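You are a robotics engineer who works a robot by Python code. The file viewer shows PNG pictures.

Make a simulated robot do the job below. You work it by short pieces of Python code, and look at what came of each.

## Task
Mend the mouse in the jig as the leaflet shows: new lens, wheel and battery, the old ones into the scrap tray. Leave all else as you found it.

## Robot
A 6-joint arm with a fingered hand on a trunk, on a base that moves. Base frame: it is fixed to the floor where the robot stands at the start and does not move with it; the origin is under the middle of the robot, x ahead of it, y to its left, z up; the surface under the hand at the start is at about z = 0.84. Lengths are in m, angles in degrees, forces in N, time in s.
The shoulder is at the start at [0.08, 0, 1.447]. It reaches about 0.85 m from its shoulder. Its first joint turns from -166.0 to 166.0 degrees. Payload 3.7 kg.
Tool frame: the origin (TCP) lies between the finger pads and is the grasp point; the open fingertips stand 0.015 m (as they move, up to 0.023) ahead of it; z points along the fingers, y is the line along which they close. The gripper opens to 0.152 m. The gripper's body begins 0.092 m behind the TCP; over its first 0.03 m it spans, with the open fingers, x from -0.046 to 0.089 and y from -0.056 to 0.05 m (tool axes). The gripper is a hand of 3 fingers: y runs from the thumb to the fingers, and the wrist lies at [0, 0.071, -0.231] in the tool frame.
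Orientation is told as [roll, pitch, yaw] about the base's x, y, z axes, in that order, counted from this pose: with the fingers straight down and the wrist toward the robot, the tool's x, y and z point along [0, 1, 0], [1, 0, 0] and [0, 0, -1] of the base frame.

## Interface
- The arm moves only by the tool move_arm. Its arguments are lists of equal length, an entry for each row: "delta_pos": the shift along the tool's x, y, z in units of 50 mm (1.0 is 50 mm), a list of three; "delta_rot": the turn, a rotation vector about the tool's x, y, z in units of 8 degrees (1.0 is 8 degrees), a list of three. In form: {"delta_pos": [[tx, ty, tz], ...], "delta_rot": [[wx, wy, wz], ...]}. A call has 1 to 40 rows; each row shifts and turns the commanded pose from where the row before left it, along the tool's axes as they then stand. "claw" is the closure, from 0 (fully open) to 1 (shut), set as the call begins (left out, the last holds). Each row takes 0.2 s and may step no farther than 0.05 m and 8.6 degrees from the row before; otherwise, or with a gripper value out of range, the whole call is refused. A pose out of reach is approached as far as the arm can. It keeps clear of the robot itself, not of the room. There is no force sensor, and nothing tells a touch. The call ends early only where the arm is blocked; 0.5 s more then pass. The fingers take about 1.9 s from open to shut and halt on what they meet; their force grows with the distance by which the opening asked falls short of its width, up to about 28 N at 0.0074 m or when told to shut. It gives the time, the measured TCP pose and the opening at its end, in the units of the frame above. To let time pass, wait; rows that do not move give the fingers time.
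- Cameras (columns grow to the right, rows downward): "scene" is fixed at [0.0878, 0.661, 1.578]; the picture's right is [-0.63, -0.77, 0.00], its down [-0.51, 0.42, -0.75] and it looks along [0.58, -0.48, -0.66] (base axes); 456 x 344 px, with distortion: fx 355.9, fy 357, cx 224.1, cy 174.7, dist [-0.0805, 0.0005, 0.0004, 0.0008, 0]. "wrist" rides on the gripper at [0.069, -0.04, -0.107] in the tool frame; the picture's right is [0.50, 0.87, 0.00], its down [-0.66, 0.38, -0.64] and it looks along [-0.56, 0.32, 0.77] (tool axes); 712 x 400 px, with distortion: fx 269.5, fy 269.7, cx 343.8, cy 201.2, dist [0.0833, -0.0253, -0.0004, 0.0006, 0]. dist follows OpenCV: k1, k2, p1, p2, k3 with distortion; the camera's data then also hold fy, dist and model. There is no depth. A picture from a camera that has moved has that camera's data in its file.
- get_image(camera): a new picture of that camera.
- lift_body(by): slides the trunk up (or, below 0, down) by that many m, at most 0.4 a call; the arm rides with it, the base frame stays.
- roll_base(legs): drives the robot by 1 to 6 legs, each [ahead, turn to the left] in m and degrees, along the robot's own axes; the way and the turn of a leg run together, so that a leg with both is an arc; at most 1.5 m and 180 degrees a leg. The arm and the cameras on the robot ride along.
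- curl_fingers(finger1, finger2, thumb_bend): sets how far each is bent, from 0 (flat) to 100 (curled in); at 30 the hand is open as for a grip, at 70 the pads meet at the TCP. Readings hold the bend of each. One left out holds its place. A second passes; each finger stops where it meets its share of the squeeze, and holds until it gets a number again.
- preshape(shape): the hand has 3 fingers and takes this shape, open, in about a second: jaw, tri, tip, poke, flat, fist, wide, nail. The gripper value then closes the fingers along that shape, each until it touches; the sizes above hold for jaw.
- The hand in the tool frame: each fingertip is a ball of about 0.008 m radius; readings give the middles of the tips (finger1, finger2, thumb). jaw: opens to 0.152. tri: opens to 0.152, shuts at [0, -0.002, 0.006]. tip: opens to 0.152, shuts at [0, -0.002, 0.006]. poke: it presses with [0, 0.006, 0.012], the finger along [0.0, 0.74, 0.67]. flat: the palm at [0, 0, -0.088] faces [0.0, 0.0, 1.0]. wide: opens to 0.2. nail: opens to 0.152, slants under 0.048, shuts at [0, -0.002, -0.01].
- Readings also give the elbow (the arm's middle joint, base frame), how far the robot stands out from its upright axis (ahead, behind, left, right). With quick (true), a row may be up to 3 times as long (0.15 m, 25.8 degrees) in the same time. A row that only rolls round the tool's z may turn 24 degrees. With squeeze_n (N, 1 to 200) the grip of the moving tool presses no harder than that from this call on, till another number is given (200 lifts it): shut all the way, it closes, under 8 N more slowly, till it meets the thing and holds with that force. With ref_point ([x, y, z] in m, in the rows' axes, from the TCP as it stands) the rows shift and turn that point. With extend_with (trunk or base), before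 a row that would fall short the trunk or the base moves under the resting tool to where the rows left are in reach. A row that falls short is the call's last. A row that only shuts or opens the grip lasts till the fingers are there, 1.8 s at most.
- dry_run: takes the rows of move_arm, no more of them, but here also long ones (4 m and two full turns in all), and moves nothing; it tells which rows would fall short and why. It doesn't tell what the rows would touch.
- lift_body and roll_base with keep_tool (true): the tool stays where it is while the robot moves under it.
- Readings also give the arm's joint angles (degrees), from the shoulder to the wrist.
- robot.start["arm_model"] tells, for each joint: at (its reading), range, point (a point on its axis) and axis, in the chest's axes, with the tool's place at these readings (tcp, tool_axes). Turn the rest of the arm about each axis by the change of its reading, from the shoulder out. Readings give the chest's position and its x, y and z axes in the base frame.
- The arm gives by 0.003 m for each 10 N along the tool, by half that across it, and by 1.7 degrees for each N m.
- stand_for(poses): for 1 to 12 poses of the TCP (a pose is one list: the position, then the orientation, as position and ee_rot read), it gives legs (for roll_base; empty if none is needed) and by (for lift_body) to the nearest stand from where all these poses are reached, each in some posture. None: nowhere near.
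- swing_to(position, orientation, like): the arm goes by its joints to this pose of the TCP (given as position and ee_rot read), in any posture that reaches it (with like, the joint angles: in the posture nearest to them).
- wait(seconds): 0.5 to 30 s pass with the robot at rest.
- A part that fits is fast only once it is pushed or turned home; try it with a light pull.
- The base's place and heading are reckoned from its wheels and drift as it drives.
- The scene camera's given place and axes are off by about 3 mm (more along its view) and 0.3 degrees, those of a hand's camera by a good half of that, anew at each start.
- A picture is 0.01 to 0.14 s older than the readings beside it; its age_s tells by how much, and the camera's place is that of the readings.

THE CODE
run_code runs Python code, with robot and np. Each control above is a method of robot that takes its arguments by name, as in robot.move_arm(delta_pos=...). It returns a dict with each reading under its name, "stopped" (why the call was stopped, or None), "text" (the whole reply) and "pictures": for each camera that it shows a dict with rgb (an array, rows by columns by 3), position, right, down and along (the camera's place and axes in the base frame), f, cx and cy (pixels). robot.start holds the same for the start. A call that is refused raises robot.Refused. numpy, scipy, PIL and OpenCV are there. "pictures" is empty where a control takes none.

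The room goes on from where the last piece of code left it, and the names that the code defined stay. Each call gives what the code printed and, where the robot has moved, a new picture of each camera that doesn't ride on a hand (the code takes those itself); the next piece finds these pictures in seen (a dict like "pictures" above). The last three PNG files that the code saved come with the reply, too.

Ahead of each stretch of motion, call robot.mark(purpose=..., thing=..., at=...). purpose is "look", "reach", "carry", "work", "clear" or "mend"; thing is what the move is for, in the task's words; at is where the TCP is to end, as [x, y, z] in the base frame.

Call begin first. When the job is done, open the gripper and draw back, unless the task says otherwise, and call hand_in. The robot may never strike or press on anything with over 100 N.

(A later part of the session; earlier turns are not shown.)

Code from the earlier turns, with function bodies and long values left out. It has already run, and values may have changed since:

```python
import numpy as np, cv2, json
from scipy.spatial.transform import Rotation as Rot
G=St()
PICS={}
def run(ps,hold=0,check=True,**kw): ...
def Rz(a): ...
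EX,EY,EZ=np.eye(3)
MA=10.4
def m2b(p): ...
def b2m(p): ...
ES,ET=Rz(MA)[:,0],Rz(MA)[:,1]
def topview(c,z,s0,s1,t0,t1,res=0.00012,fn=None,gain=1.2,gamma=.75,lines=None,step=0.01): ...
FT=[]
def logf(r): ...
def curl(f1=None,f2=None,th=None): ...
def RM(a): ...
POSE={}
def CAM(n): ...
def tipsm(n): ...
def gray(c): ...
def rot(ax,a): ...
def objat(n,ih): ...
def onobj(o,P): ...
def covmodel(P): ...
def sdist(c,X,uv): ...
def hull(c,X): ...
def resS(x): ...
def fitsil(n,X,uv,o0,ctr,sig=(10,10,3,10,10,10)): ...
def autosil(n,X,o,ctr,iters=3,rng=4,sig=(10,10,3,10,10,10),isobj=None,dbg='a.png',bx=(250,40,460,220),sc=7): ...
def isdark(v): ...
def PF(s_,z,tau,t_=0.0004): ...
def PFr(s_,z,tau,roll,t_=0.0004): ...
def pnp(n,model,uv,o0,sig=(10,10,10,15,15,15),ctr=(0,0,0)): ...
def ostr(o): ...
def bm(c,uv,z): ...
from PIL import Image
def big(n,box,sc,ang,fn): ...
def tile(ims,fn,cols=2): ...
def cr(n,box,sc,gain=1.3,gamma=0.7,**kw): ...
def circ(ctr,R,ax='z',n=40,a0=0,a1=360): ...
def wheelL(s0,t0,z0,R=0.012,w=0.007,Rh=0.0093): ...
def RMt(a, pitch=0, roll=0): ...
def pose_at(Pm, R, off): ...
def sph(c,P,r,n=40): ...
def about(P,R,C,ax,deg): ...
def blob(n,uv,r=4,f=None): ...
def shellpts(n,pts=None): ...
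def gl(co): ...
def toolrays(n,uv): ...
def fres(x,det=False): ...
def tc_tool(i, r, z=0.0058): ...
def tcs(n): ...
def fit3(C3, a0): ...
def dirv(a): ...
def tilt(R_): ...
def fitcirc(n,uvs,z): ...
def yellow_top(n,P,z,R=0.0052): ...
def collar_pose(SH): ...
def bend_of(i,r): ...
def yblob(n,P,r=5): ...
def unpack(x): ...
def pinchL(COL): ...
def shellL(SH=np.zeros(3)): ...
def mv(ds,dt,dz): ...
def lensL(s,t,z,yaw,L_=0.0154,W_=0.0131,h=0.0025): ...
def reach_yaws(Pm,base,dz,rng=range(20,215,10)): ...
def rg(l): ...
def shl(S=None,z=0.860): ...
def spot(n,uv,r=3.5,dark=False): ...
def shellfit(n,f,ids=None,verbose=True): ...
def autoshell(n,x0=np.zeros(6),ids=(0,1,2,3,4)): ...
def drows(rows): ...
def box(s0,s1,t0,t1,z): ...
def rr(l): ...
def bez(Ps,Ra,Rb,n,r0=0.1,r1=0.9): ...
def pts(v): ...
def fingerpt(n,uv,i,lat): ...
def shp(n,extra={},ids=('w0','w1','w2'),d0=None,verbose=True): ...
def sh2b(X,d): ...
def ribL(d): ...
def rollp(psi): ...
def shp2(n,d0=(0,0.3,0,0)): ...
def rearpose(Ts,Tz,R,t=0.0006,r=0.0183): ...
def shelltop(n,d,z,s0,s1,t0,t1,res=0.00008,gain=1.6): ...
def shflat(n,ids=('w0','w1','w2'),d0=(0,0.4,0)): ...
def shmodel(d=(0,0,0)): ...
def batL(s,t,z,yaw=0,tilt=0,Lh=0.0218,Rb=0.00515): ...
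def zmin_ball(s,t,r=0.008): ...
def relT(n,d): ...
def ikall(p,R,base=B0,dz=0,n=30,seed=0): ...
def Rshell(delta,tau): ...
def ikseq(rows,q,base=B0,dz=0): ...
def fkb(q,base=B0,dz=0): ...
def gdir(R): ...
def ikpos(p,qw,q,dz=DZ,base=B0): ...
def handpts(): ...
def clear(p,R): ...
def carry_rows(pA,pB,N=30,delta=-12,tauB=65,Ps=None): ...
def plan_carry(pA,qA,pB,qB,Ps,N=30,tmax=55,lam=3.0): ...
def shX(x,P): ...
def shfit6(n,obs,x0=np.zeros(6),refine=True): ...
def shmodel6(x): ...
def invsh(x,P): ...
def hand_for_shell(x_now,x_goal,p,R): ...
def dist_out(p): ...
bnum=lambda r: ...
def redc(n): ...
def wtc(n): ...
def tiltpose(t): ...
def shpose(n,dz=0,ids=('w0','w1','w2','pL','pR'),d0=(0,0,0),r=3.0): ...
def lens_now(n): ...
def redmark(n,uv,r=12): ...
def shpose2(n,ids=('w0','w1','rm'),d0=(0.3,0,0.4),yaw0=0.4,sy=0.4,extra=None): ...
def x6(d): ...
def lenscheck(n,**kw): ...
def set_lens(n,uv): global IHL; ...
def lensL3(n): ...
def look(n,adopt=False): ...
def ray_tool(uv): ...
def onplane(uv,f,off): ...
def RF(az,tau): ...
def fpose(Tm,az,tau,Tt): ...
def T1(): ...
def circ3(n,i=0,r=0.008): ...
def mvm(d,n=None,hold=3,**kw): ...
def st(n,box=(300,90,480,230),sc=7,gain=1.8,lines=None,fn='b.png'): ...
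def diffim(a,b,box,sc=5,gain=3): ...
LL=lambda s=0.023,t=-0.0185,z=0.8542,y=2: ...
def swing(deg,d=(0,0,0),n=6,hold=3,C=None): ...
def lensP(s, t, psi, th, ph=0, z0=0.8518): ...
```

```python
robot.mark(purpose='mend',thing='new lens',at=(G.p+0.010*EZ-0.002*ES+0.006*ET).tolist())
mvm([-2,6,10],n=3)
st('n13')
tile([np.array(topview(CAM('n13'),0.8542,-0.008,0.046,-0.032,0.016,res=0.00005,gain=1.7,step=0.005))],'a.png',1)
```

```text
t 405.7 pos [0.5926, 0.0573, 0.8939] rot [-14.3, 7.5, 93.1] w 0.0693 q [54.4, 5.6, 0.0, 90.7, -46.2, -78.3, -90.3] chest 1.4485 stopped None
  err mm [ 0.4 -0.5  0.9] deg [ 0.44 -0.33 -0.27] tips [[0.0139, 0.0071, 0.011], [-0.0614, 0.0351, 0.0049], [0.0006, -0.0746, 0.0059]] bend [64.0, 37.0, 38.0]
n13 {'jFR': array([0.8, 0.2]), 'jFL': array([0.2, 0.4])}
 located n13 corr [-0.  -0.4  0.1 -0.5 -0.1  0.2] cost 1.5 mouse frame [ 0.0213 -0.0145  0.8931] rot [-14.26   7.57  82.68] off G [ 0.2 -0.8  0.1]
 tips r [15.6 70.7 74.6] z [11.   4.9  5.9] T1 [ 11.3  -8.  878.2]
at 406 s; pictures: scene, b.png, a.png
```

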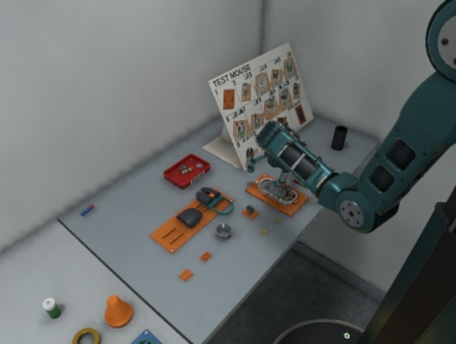

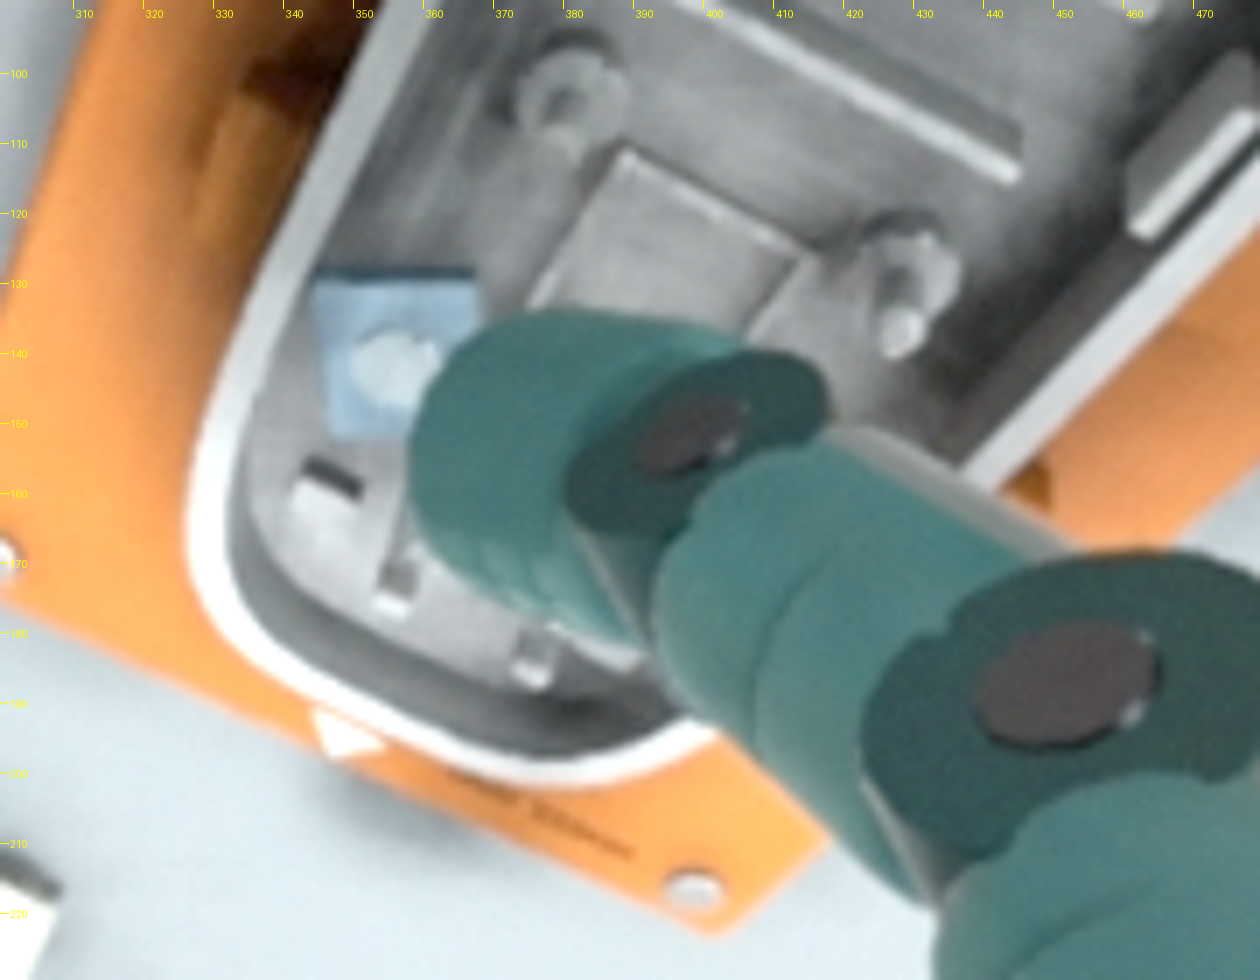

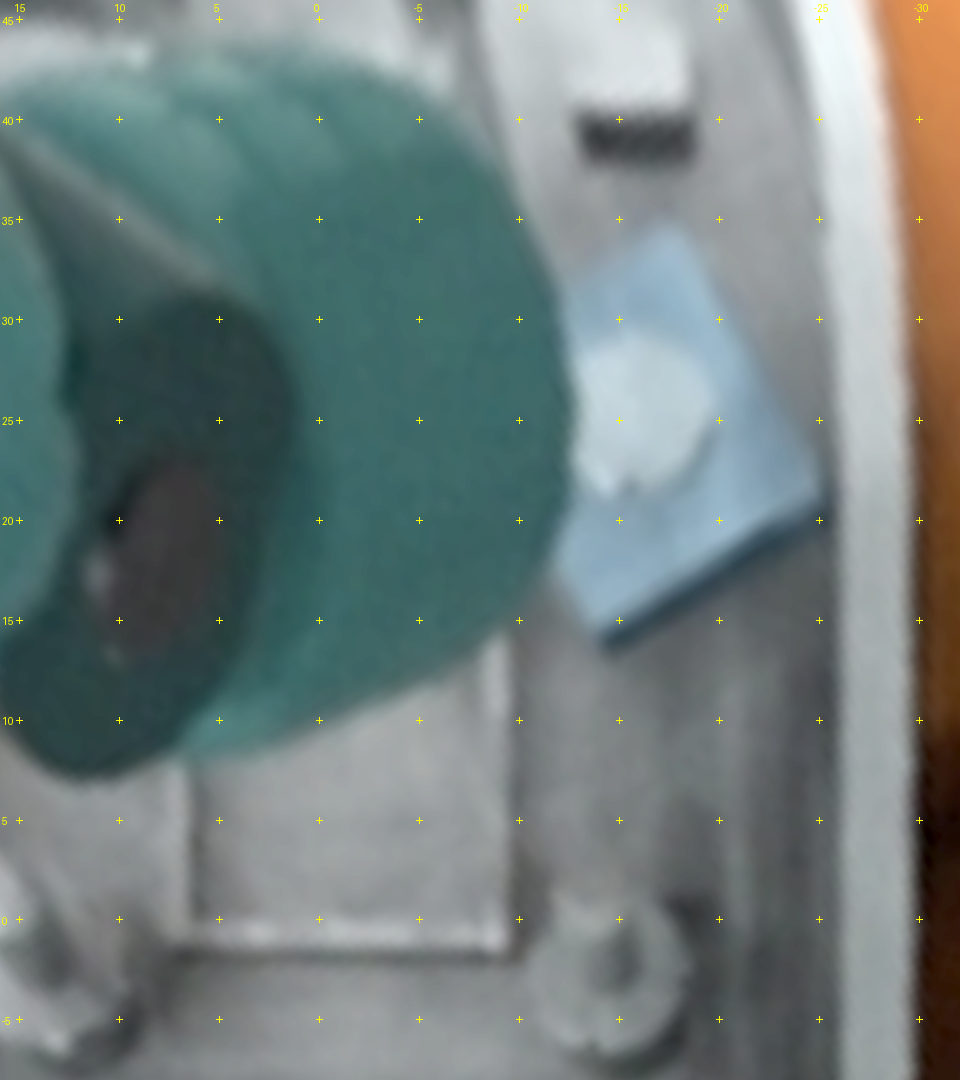

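```python
T=tipsm('n13')[0]*1e3
off=(POSE['n13'][0]-G.p)
d=np.array([23,-16.3,865.0])-T;print(d)
p1=G.p+(d[0]*ES+d[1]*ET+d[2]*EZ)*1e-3
robot.mark(purpose='mend',thing='new lens',at=p1.tolist())
run(bez([G.p,p1+0.012*EZ,p1+0.006*EZ,p1],G.R,G.R,7),hold=3)
st('n14')
```

```text
[ 11.6892  -8.3363 -13.2301]
t 407.8 pos [0.6054, 0.0517, 0.88] rot [-14.3, 7.5, 93.0] w 0.0693 q [55.1, 8.0, 0.0, 84.6, -46.7, -75.2, -88.1] chest 1.4485 stopped None
  err mm [0.2 0.  0.2] deg [ 0.44 -0.33 -0.37] tips [[0.0139, 0.0071, 0.011], [-0.0614, 0.0351, 0.0049], [0.0006, -0.0746, 0.0059]] bend [64.0, 37.0, 38.0]
n14 {'jFR': array([-0.3,  0.2]), 'jFL': array([-0.7,  0.5])}
 located n14 corr [-0.3  0.1 -0.1 -0.4  0.1  0.6] cost 1.2 mouse frame [ 0.0328 -0.0222  0.8793] rot [-14.28   7.56  82.64] off G [-0.2 -0.2 -0.4]
 tips r [15.6 70.7 74.6] z [11.   4.9  5.9] T1 [ 22.8 -15.6 864.4]
at 408 s; pictures: scene, b.png
```

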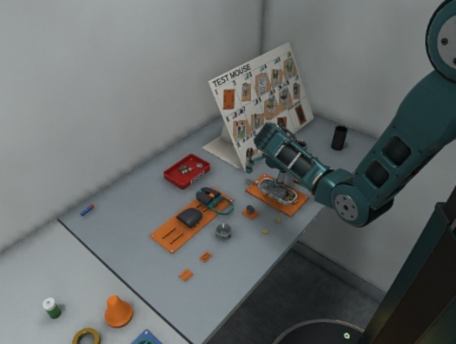

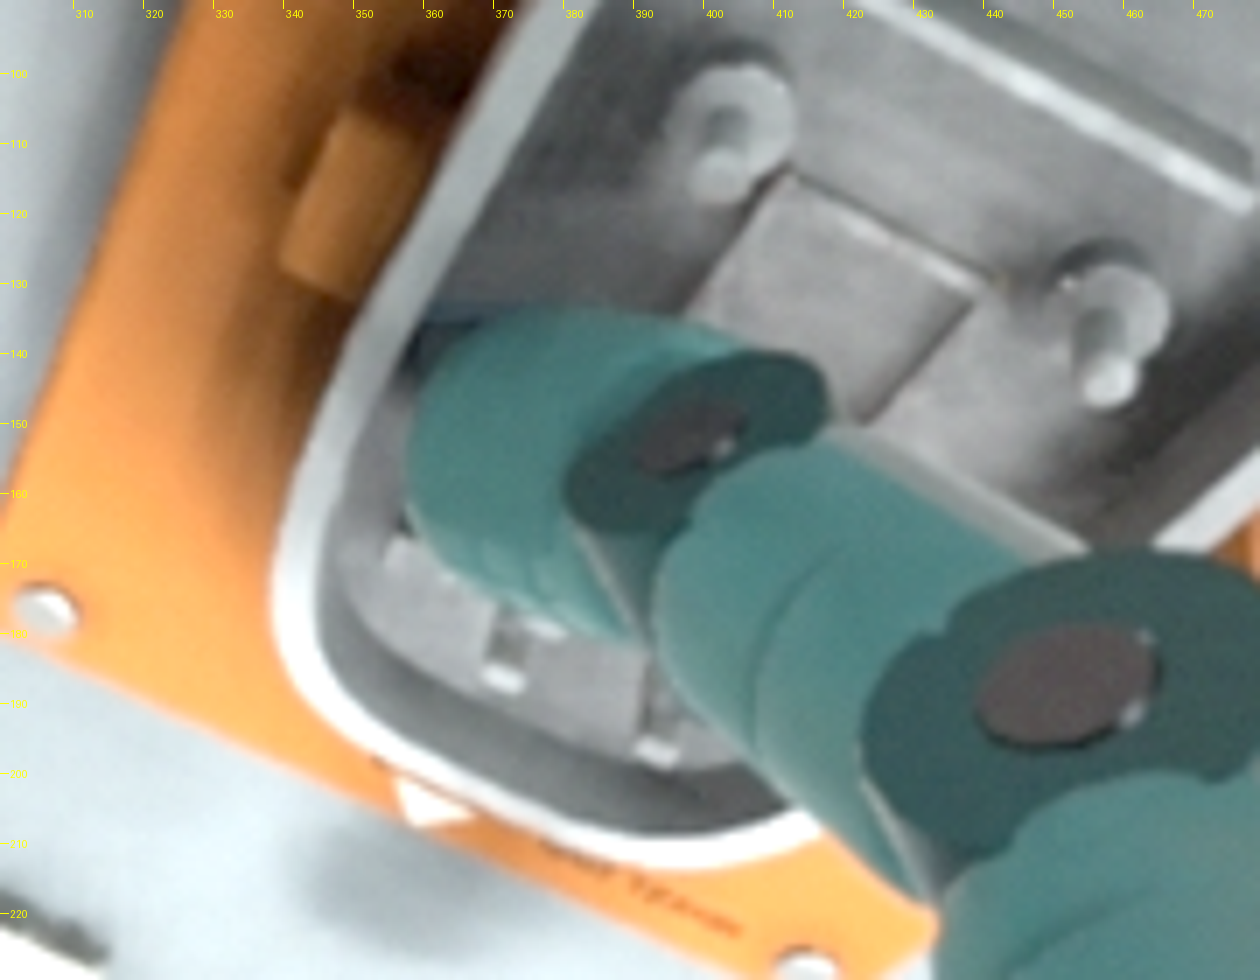

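```python
mvm([0,0,-1.8],n=2)
st('n15')
tile([diffim('n14','n15',(300,90,540,230))],'a.png',1)
```

```text
t 408.9 pos [0.6062, 0.0522, 0.8783] rot [-14.3, 7.5, 93.0] w 0.0665 q [55.2, 8.1, 0.0, 84.2, -46.7, -74.9, -87.9] chest 1.4485 stopped None
  err mm [1.  0.5 0.3] deg [ 0.44 -0.33 -0.37] tips [[0.0116, 0.0065, 0.0107], [-0.0614, 0.0351, 0.0049], [0.0006, -0.0746, 0.0059]] bend [66.0, 37.0, 38.0]
n15 {'jFR': array([0.2, 0.2]), 'jFL': array([-0.1,  0.1])}
 located n15 corr [-0.1 -0.1  0.1 -0.   0.   0.1] cost 0.3 mouse frame [ 0.0332 -0.0222  0.8777] rot [-14.31   7.57  82.69] off G [ 0.3 -0.2 -0.3]
 tips r [13.3 70.7 74.6] z [10.7  4.9  5.9] T1 [ 25.3 -16.5 863.7]
at 409 s; pictures: scene, b.png, a.png
```

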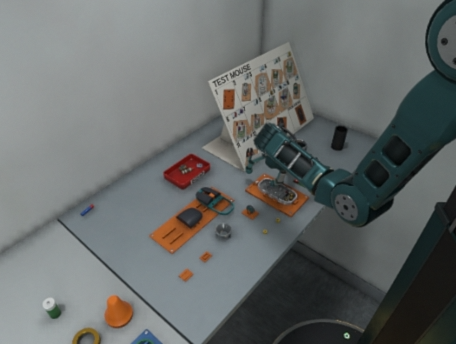

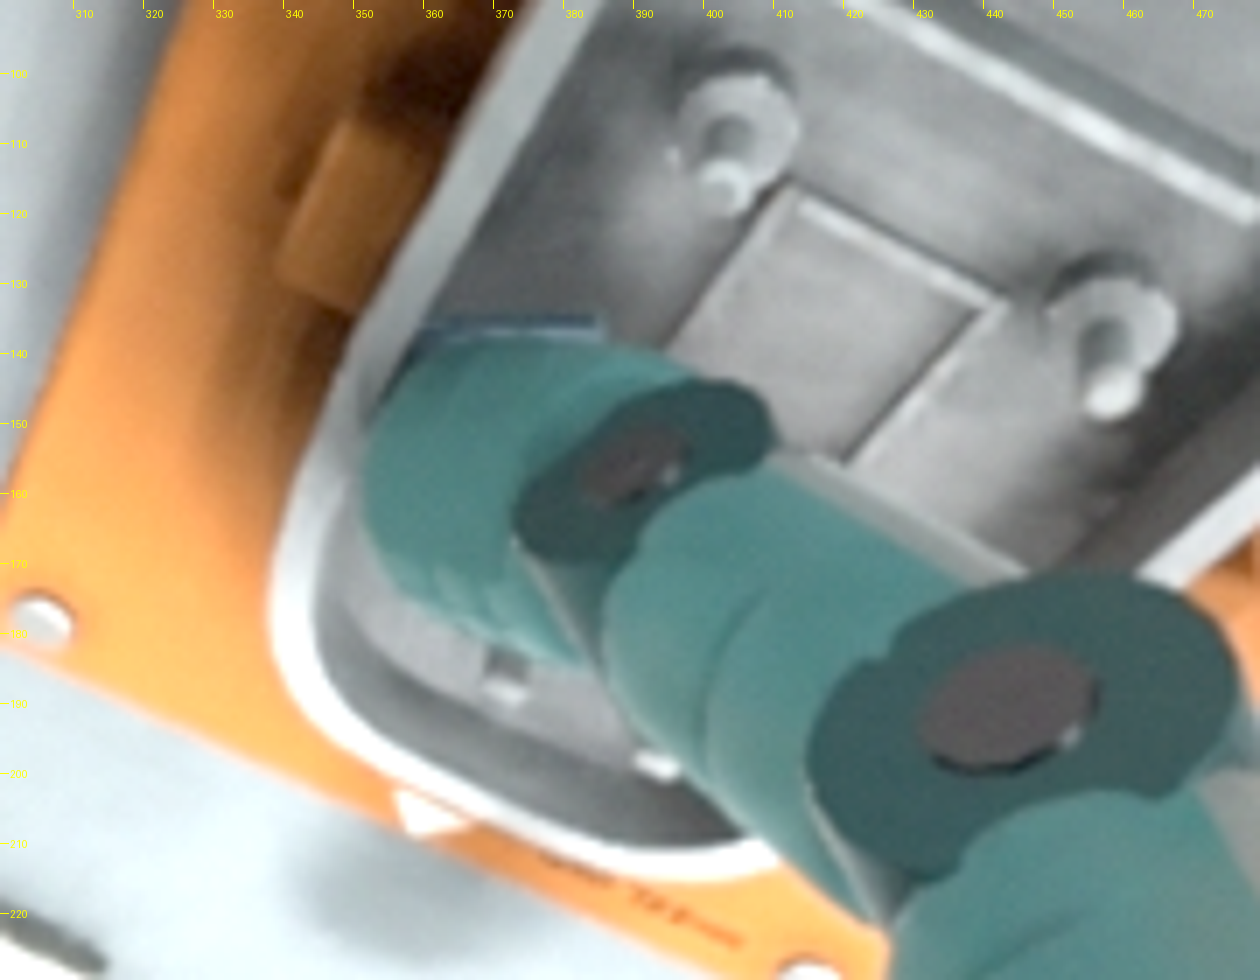

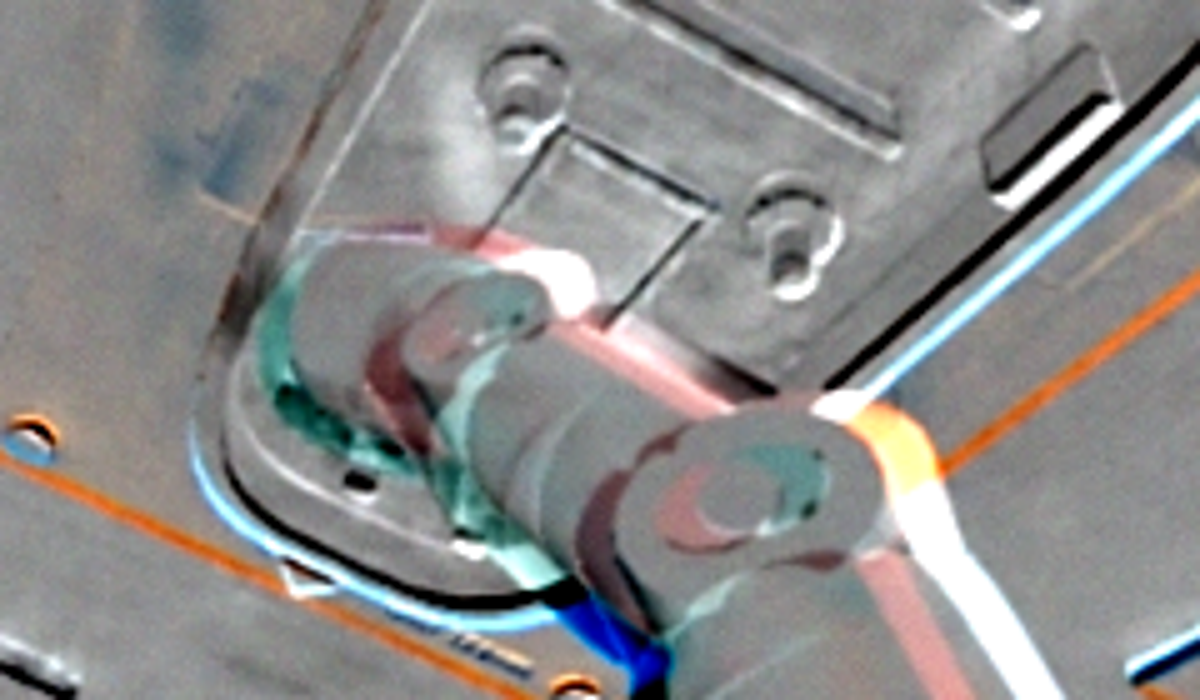

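```python
mvm([0,0,-1.0],n=1,hold=2)
st('n16',fn='a.png')
C=m2b([0.0248,-0.0157,0.854])
swing(-15,(-3.5,-1.3,0),n=6,C=C)
st('n17')
```

```text
t 409.6 pos [0.6061, 0.0514, 0.877] rot [-14.3, 7.5, 93.0] w 0.0657 q [55.2, 8.1, 0.0, 83.9, -46.8, -74.7, -87.7] chest 1.4485 stopped None
  err mm [ 0.9 -0.3  0. ] deg [ 0.44 -0.33 -0.37] tips [[0.0103, 0.0058, 0.0105], [-0.0614, 0.0351, 0.0049], [0.0006, -0.0746, 0.0059]] bend [67.0, 37.0, 38.0]
n16 {'jFR': array([-0.2,  0.5]), 'jFL': array([-0.6,  0.8])}
 located n16 corr [-0.4 -0.1 -0.2 -0.6  0.1  0.6] cost 1.7 mouse frame [ 0.0332 -0.0224  0.8767] rot [-14.32   7.55  82.68] off G [ 0.3 -0.4 -0.3]
 tips r [11.8 70.7 74.6] z [10.5  4.9  5.9] T1 [ 26.4 -17.4 863.3]
t 411.5 pos [0.6011, 0.0476, 0.8773] rot [-14.1, 7.7, 78.0] w 0.0656 q [53.5, 12.2, 0.0, 78.5, -49.2, -86.4, -75.5] chest 1.4485 stopped None
  err mm [0.6 0.  0.3] deg [ 0.19 -0.19 -0.4 ] tips [[0.0103, 0.0058, 0.0105], [-0.0614, 0.0351, 0.0049], [0.0006, -0.0746, 0.0059]] bend [67.0, 37.0, 38.0]
n17 {'jFR': array([-0.3,  0.3])}
 located n17 corr [-0.1  0.1 -0.2  0.   0.1  0. ] cost 0.2 mouse frame [ 0.0287 -0.0258  0.8768] rot [-14.09   7.65  67.61] off G [ 1.2 -0.3 -0.2]
 tips r [11.8 70.7 74.6] z [10.5  4.9  5.9] T1 [ 23.4 -19.2 863.5]
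at 412 s; pictures: scene, a.png, b.png
```

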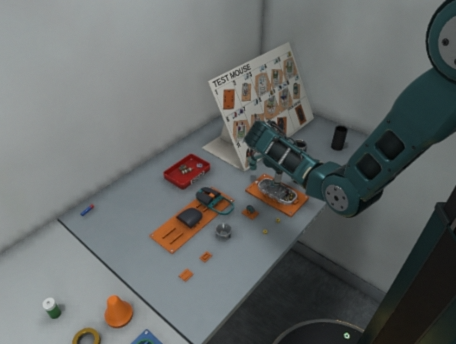

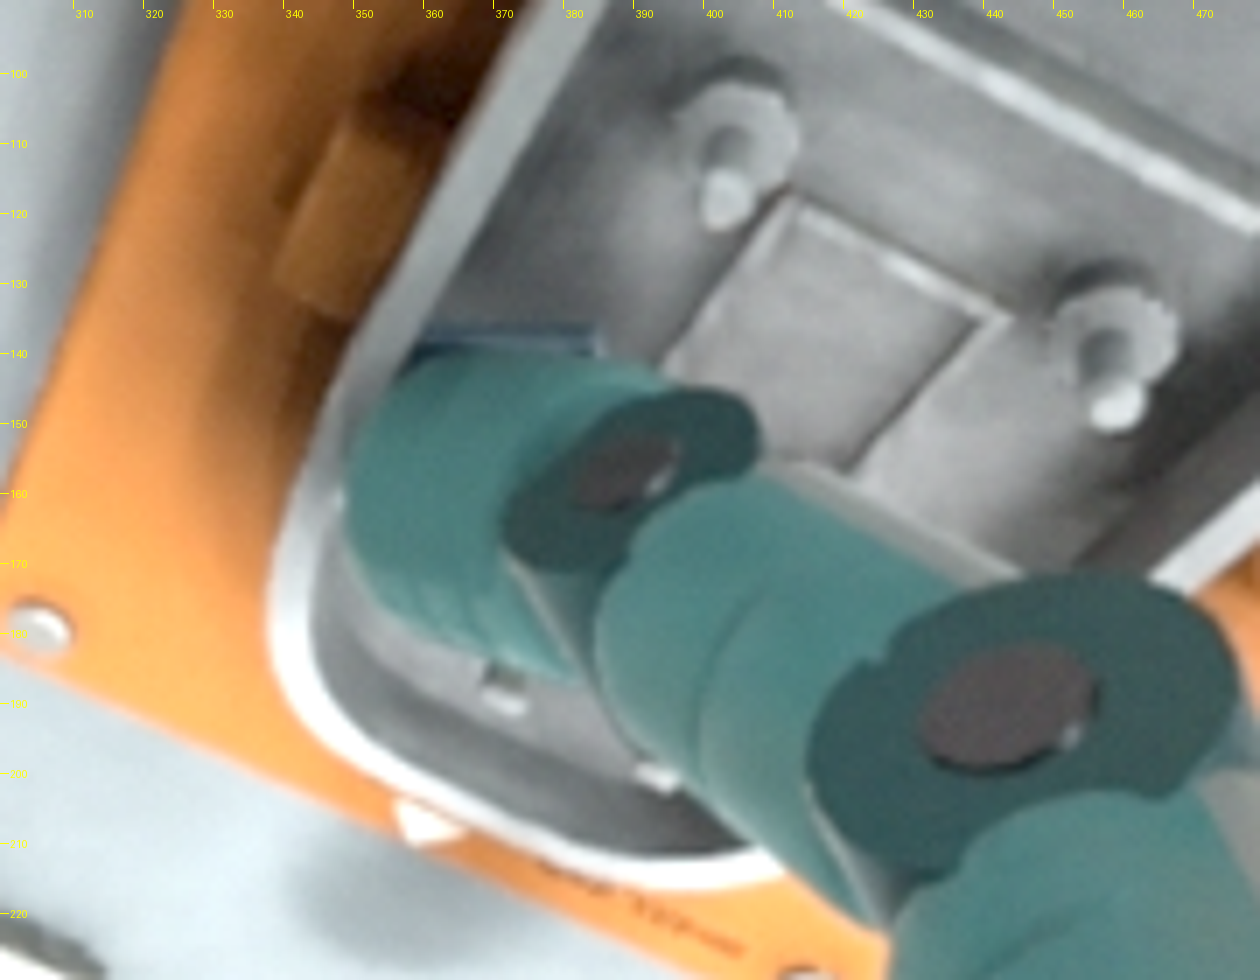

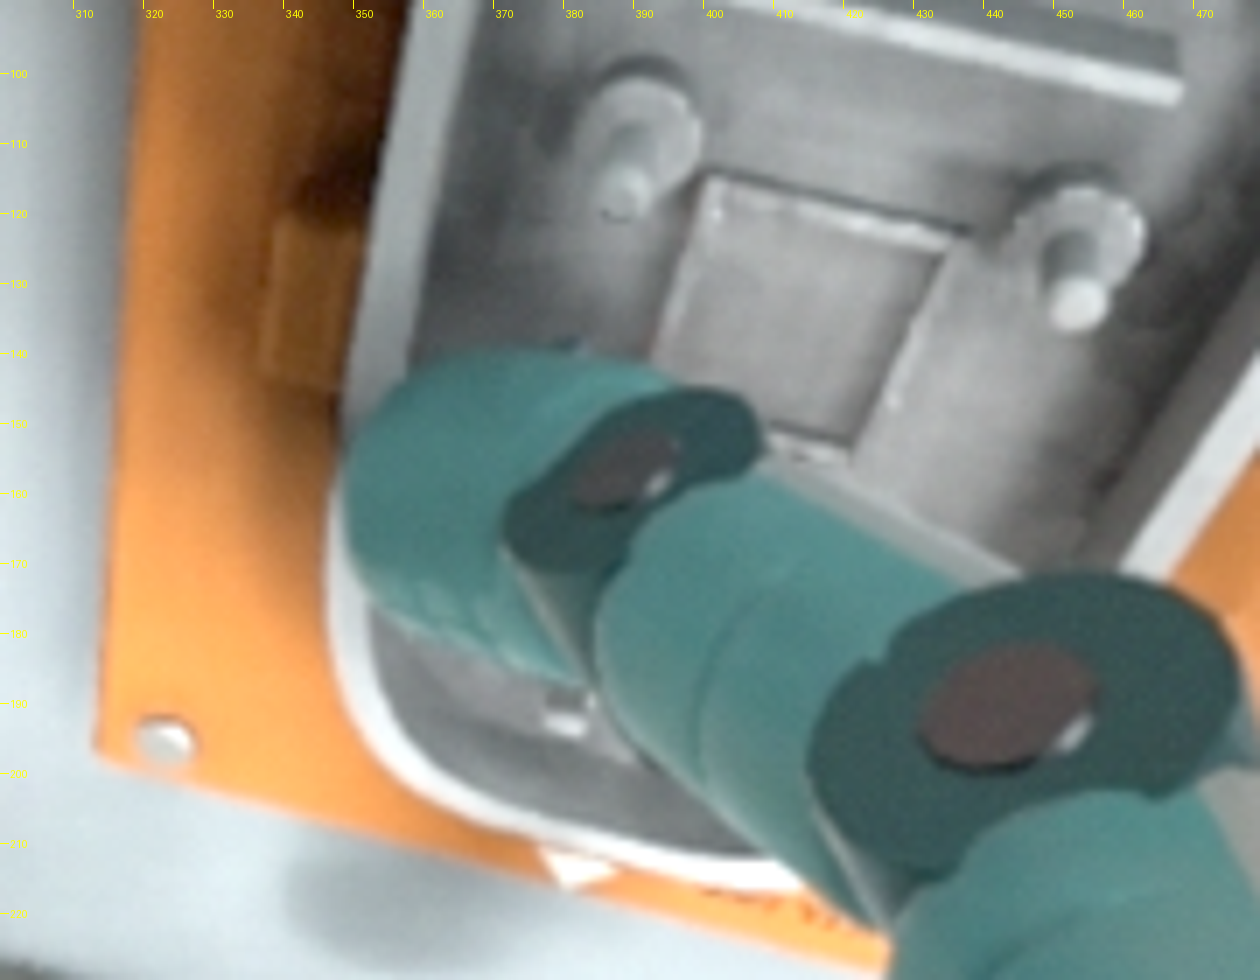

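```python
print(bm(CAM('n16'),[385,138],0.8542),bm(CAM('n17'),[382,139.5],0.8542),bm(CAM('n13'),[367.7,130],0.8542))
tile([cr('n17',(350,120,400,160),14,gain=2.8,gamma=1.0),cr('n17',(350,120,400,160),14,gain=2.8,gamma=1.0,lines=lensP(21.4,-25.4,30.5,0))],'a.png',2)
```

```text
[ 0.0145 -0.0144  0.8542] [ 0.0141 -0.0144  0.8542] [ 0.0143 -0.0136  0.8542]
at 412 s; pictures: a.png
```

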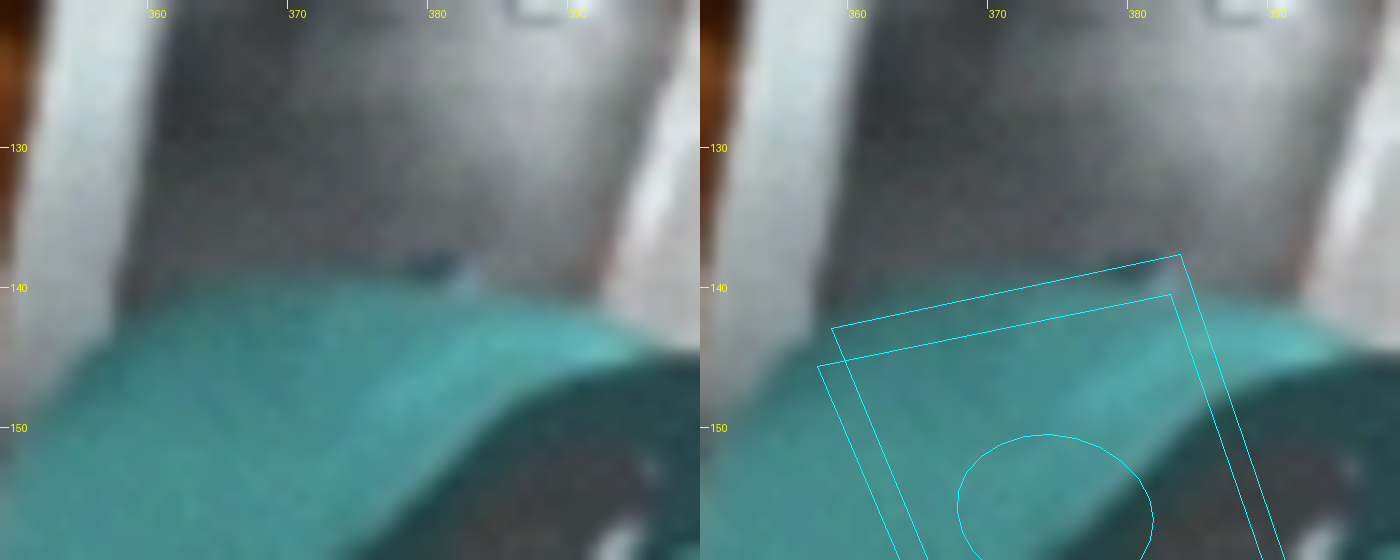

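```python
print(onplane((389,156),'f1',0.008),onplane((444,190),'f1',0.008))
tile([cr(n,(60,30,660,330),1,gain=1.5) for n in ('N0','H0','S1','S9','B13','C0')],'a.png',2)
im=Image.open('a.png');im.resize((im.size[0]*3//2,im.size[1]*3//2),Image.LANCZOS).save('a.png')
print([(s,b,round(r*1e3),round(z*1e3)) for s,b,r,z in FT if b<36 or b>70][:40])
```

```text
[26.933  -5.9162] [ 41.0976 -38.9051]
[('fingers', 33.0, 70, 10), ('fingers', 71.0, 8, 4), ('fingers', 71.0, 12, -3)]
at 412 s; pictures: a.png
```

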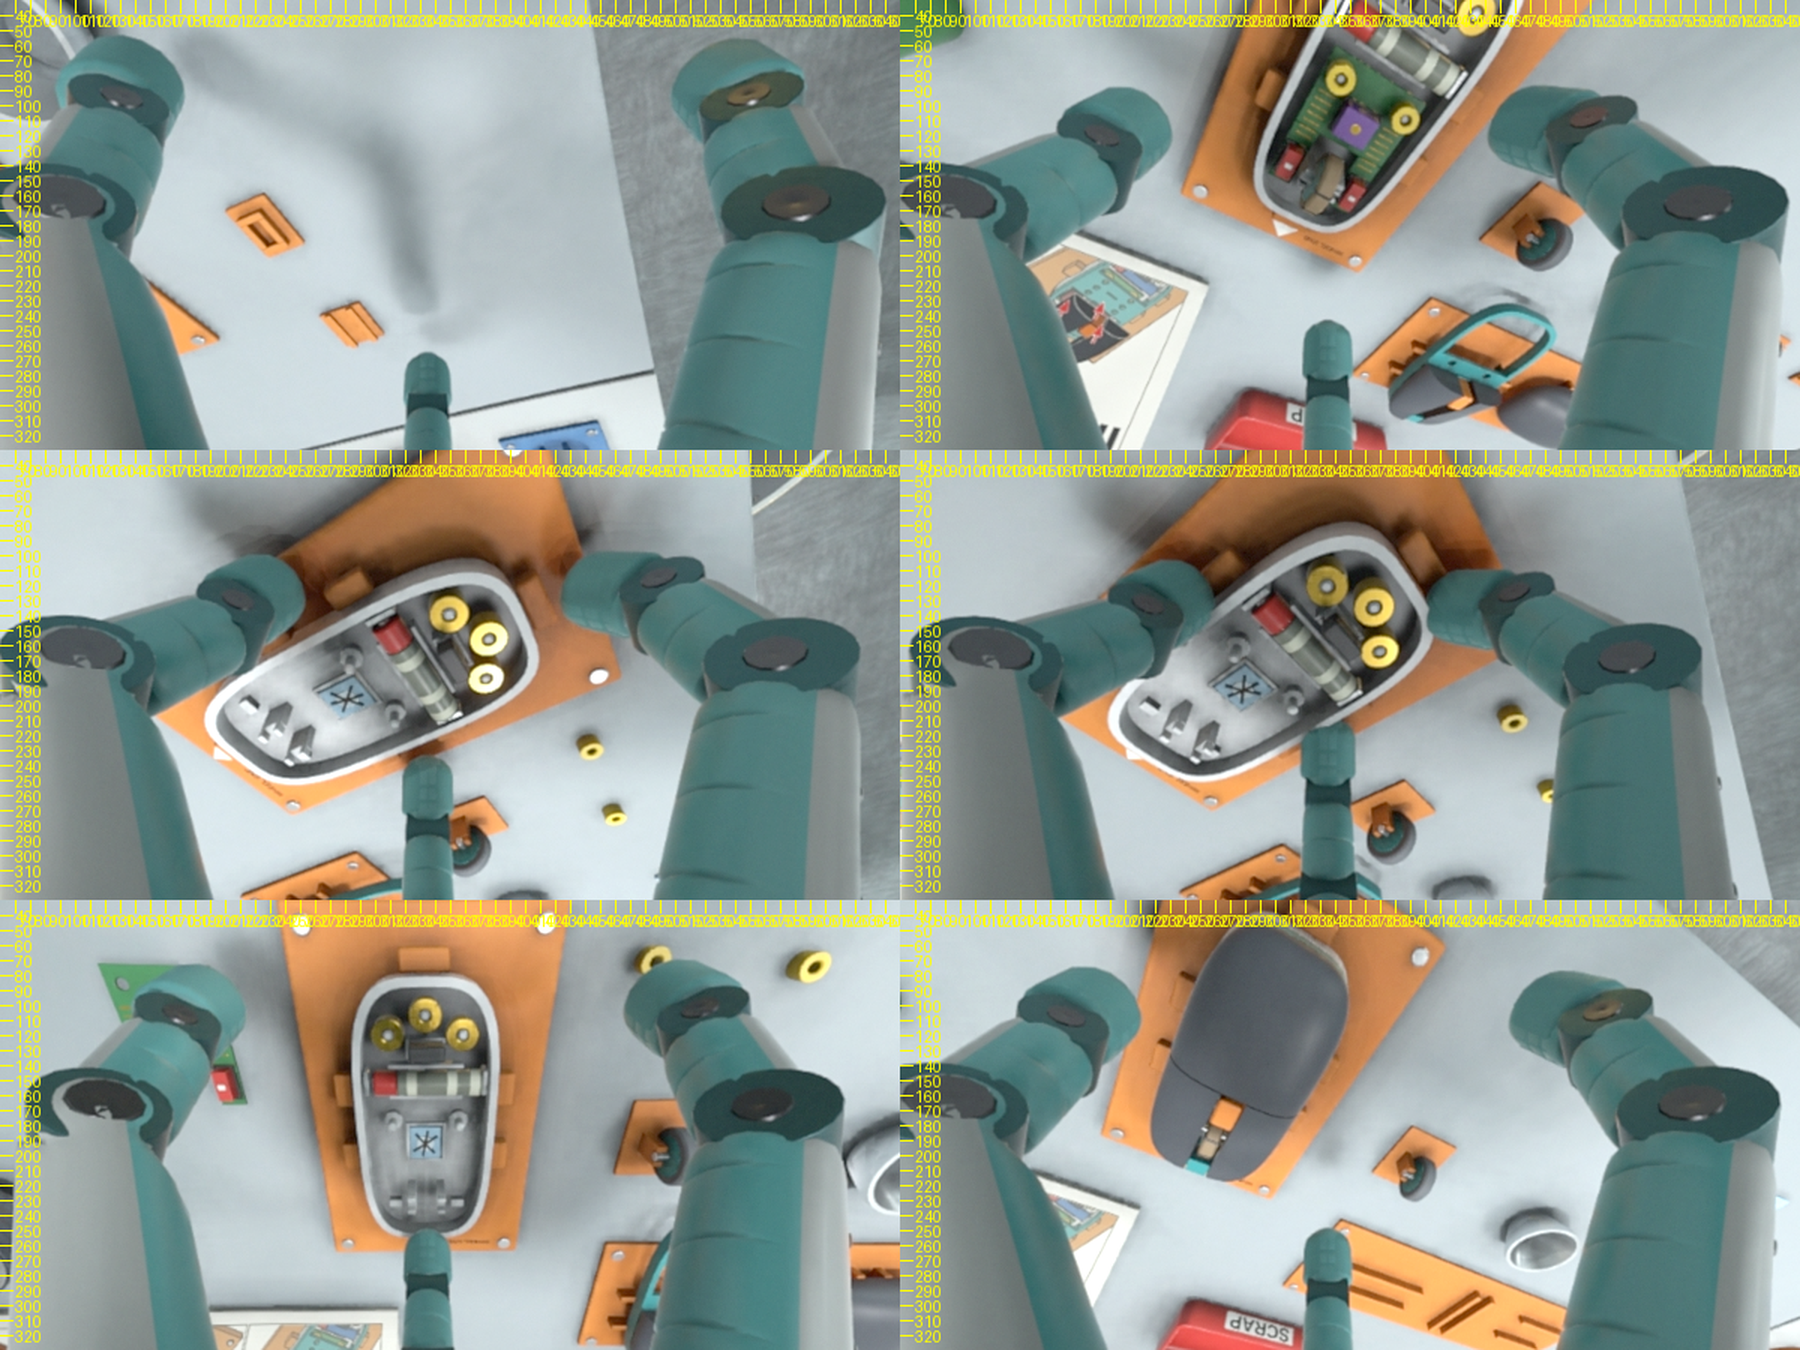

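```python
px=lambda X,Y,col,row:(60+(X-900*col)/1.5,30+(Y-450*row)/1.5)
D={'N0':(px(748,94,0,0),px(797,204,0,0),px(120,97,0,0),px(72,203,0,0)),'H0':(px(1587,115,1,0),px(1697,201,1,0),px(1104,136,1,0),px(958,199,1,0)),'S1':(px(657,577,0,1),px(775,652,0,1),px(240,599,0,1),px(85,650,0,1)),'C0':(px(1603,1010,1,2),px(1691,1102,1,2),px(1065,1015,1,2),px(958,1101,1,2))}
for n,v in D.items():
    T=PICS[n]['tips']
    for f,i,a,b in (('f1',0,v[0],v[1]),('th',2,v[2],v[3])):
        t=np.array([np.hypot(*T[i,:2])*1e3,T[i,2]*1e3]);k=onplane(a,f,0.008);k2=onplane(b,f,0.008)
        print(n,f,t.round(1),k.round(1),k2.round(1),'slope',np.degrees(np.arctan2(t[1]-k[1],k[0]-t[0])).round(0),'len',np.linalg.norm(t-k).round(1))
```

```text
N0 f1 [83.9  6.2] [ 83.5 -16. ] [ 72.5 -50.1] slope 91.0 len 22.2
N0 th [84.7  6.7] [ 81.4 -14.4] [ 71.1 -48.7] slope 99.0 len 21.4
H0 f1 [61.5  6.5] [ 73.1 -13.4] [ 72.8 -49.5] slope 60.0 len 23.1
H0 th [61.3  6.4] [ 64.5 -14.4] [ 72.8 -48.9] slope 81.0 len 21.1
S1 f1 [52.9  6.2] [ 67.2 -12.7] [ 70.7 -48.1] slope 53.0 len 23.7
S1 th [51.8  5.7] [ 57. -13.] [ 70.2 -47.1] slope 74.0 len 19.4
C0 f1 [69.7  6.8] [ 75.9 -14.3] [ 72.2 -49.3] slope 74.0 len 22.0
C0 th [70.8  6.1] [ 73.1 -13.3] [ 72.6 -49.3] slope 83.0 len 19.6
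at 412 s; pictures: none, as the robot has not moved
```

```python
def tpose(Tm,az,Tt,tau=0):
    u=Rz(MA)@dirv(az);R=rot(np.cross(EZ,u),tau)@RM(az-180);return m2b(Tm)-R@np.array(Tt),R
TT=np.array([0,-0.080,0.006])
robot.mark(purpose='mend',thing='new lens',at=(G.p+0.02*EZ).tolist())
p1,R1=tpose([0.0225,-0.0165,0.884],280,TT)
print(b2m(p1))
run(bez([G.p,G.p+0.022*EZ,m2b([0.015,0.03,0.90]),p1],G.R,R1,8,0.15,0.95),hold=1,squeeze_n=14)
curl(66,66,32);G.last=robot.wait(seconds=0.8);logf(G.last)
c=st('n18',box=(60,20,300,200),sc=5);print((tipsm('n18')*1e3).round(1))
Image.fromarray(PICS['n18']['rgb']).resize((1424,800),Image.LANCZOS).save('a.png')
```

```text
[0.0086 0.0623 0.89  ]
t 413.5 pos [0.5674, 0.1309, 0.8903] rot [-0.2, 0.0, 110.3] w 0.0656 q [47.0, 7.3, 0.0, 91.9, -38.0, -86.3, -108.6] chest 1.4485 stopped None
  err mm [1.3 0.7 0.3] deg [ 0.07 -0.19 -0.09] tips [[0.0103, 0.0058, 0.0105], [-0.0614, 0.0351, 0.0049], [0.0006, -0.0746, 0.0059]] bend [67.0, 37.0, 38.0]
t 414.8 pos [0.5674, 0.1305, 0.8902] rot [-0.2, 0.0, 110.1] w 0.0794 q [47.1, 7.3, 0.0, 91.9, -38.0, -86.3, -108.5] chest 1.4485 stopped None
  err mm [1.3 0.3 0.2] deg [ 0.07 -0.19 -0.29] tips [[0.0145, 0.0086, 0.007], [-0.0376, 0.0223, 0.0092], [0.0, -0.0847, 0.0061]] bend [65.0, 51.0, 33.0]
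[(65.0, np.float64(0.0169), 0.007), (51.0, np.float64(0.0437), 0.0092), (33.0, np.float64(0.0847), 0.0061)]
[(66.0, np.float64(0.0162), 0.0064), (61.0, np.float64(0.0253), 0.0078), (33.0, np.float64(0.0872), 0.005)]
n18 {'jFL': array([ 0. , -0.2])}
 located n18 corr [ 0.1  0.1  0.1  0.  -0.1  0. ] cost 0.0 mouse frame [0.0092 0.0624 0.8899] rot [-0.27 -0.03 99.68] off G [ 0.6  0.2 -0.1]
 tips r [16.2 25.3 87.2] z [6.4 7.8 5. ] T1 [ -5.9  68.3 883.5]
[[ -5.9  68.3 883.5]
 [ 28.4  78.9 882.2]
 [ 23.8 -23.6 884.9]]
at 416 s; pictures: scene, b.png, a.png
```

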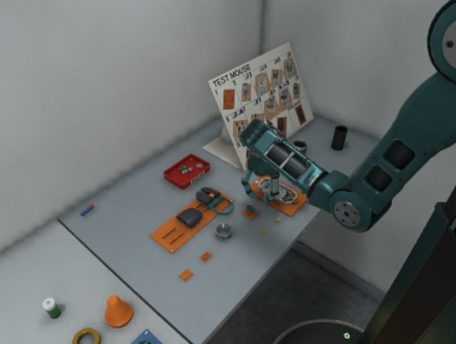

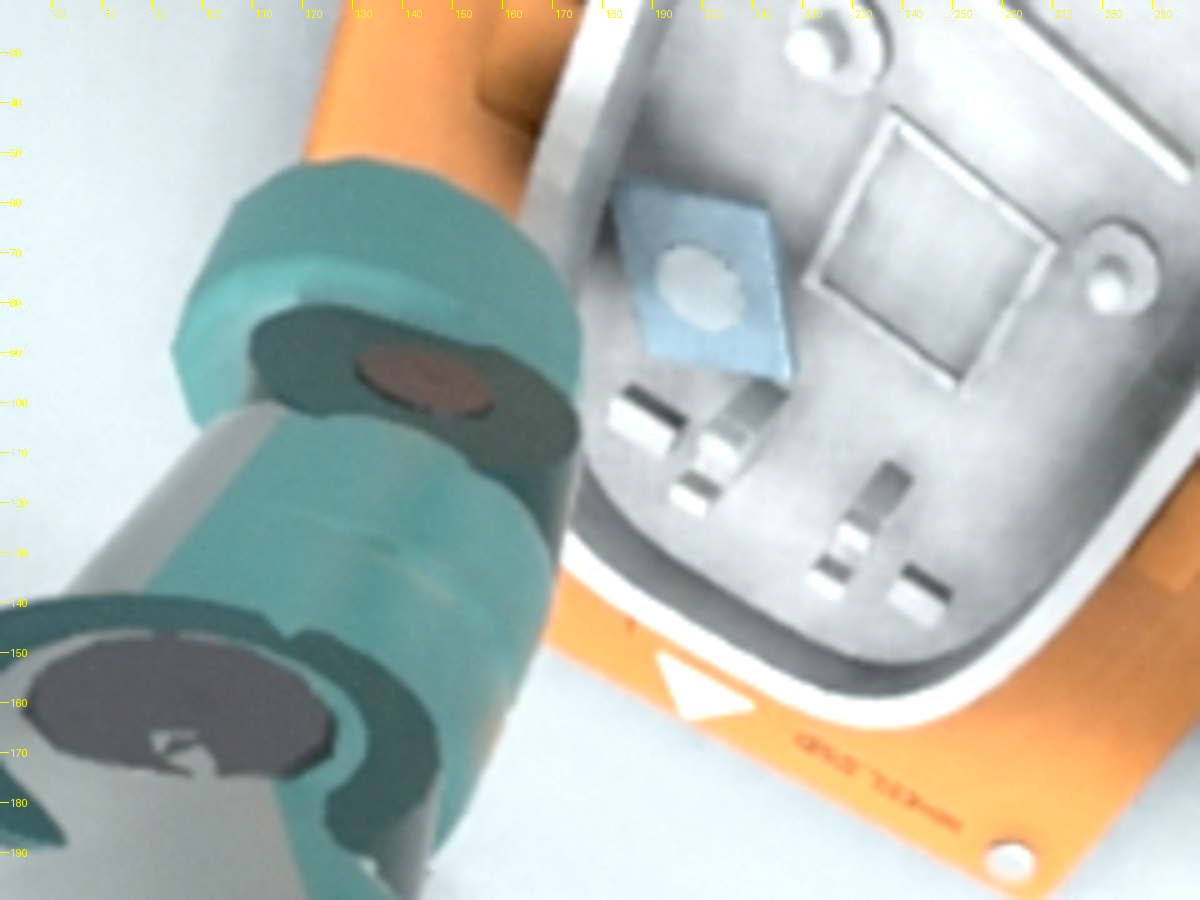

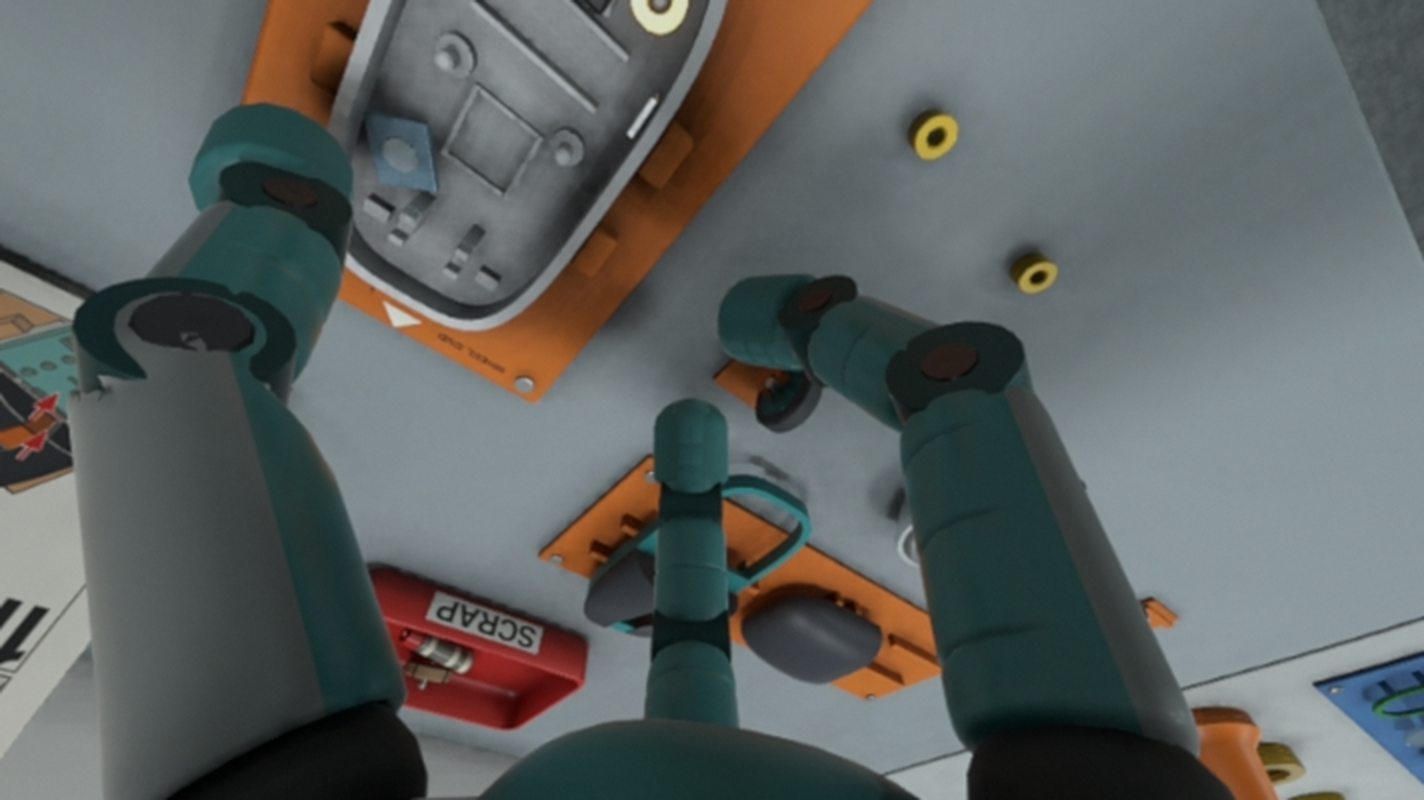

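```python
c=CAM('n18')
cs=[bm(c,u,0.8542)*1e3 for u in ([181.5,56.5],[188.5,90.5],[217.5,96],[212.5,63])];print(np.round(cs,1),np.mean(cs,0))
T=tipsm('n18')[2]*1e3
d=np.array([23.0,-15.5,863.5])-T;print(d)
p1=G.p+(d[0]*ES+d[1]*ET+d[2]*EZ)*1e-3
robot.mark(purpose='mend',thing='new lens',at=p1.tolist())
run(bez([G.p,p1+0.014*EZ,p1+0.005*EZ,p1],G.R,G.R,7),hold=3)
def stt(n,fn='b.png',lines=None):
    c=look(n);T=PICS[n]['tips'];print(' tips r',(np.hypot(T[:,0],T[:,1])*1e3).round(1),'z',(T[:,2]*1e3).round(1),'Tth',(tipsm(n)[2]*1e3).round(1))
    if fn:tile([cr(n,(70,20,270,170),6,gain=1.6,lines=lines)],fn,1)
    return c
stt('n19',fn='a.png')
mvm([0,0,-1.7],n=2);stt('n20')
```

```text
[[ 21.7 -25.2 854.2]
 [ 35.  -17.8 854.2]
 [ 28.2  -6.  854.2]
 [ 15.1 -13.6 854.2]] [ 25.0053 -15.6534 854.2   ]
[ -0.7926   8.0594 -21.398 ]
t 417.7 pos [0.5649, 0.137, 0.8692] rot [-0.2, 0.0, 110.1] w 0.0809 q [46.0, 7.3, 0.0, 87.2, -38.4, -83.3, -104.8] chest 1.4485 stopped None
  err mm [ 1.1 -1.   0.6] deg [ 0.07 -0.19 -0.29] tips [[0.0139, 0.0083, 0.0064], [-0.014, 0.0086, 0.007], [0.0001, -0.0872, 0.005]] bend [66.0, 66.0, 33.0]
n19 {'jFL': array([-0.1, -0.3])}
 located n19 corr [ 0.1  0.1  0.1  0.  -0.1  0.1] cost 0.1 mouse frame [0.0093 0.069  0.8686] rot [-0.26  0.01 99.69] off G [ 1.7 -1.  -0. ]
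 tips r [16.2 16.4 87.2] z [6.4 7.  5. ] Tth [ 23.9 -16.9 863.6]
t 419.2 pos [0.5653, 0.1384, 0.8667] rot [-0.2, 0.1, 110.1] w 0.0825 q [45.9, 7.2, 0.0, 86.8, -38.6, -83.0, -104.4] chest 1.4485 stopped None
  err mm [ 1.5  0.4 -0.2] deg [-0.02 -0.22 -0.29] tips [[0.0139, 0.0083, 0.0064], [-0.014, 0.0086, 0.007], [-0.0002, -0.0878, 0.0049]] bend [66.0, 66.0, 32.0]
n20 {'jFL': array([1.3, 0.3]), 'r1': array([ 1. , -0.2])}
 located n20 corr [ 0.3 -0.5  0.2  0.2 -0.2 -0.6] cost 1.9 mouse frame [0.0091 0.0698 0.8663] rot [-0.29  0.04 99.68] off G [ 1.4 -0.3 -0.6]
 tips r [16.2 16.4 87.8] z [6.4 7.  4.9] Tth [ 24.1 -16.8 861.4]
at 419 s; pictures: scene, a.png, b.png
```

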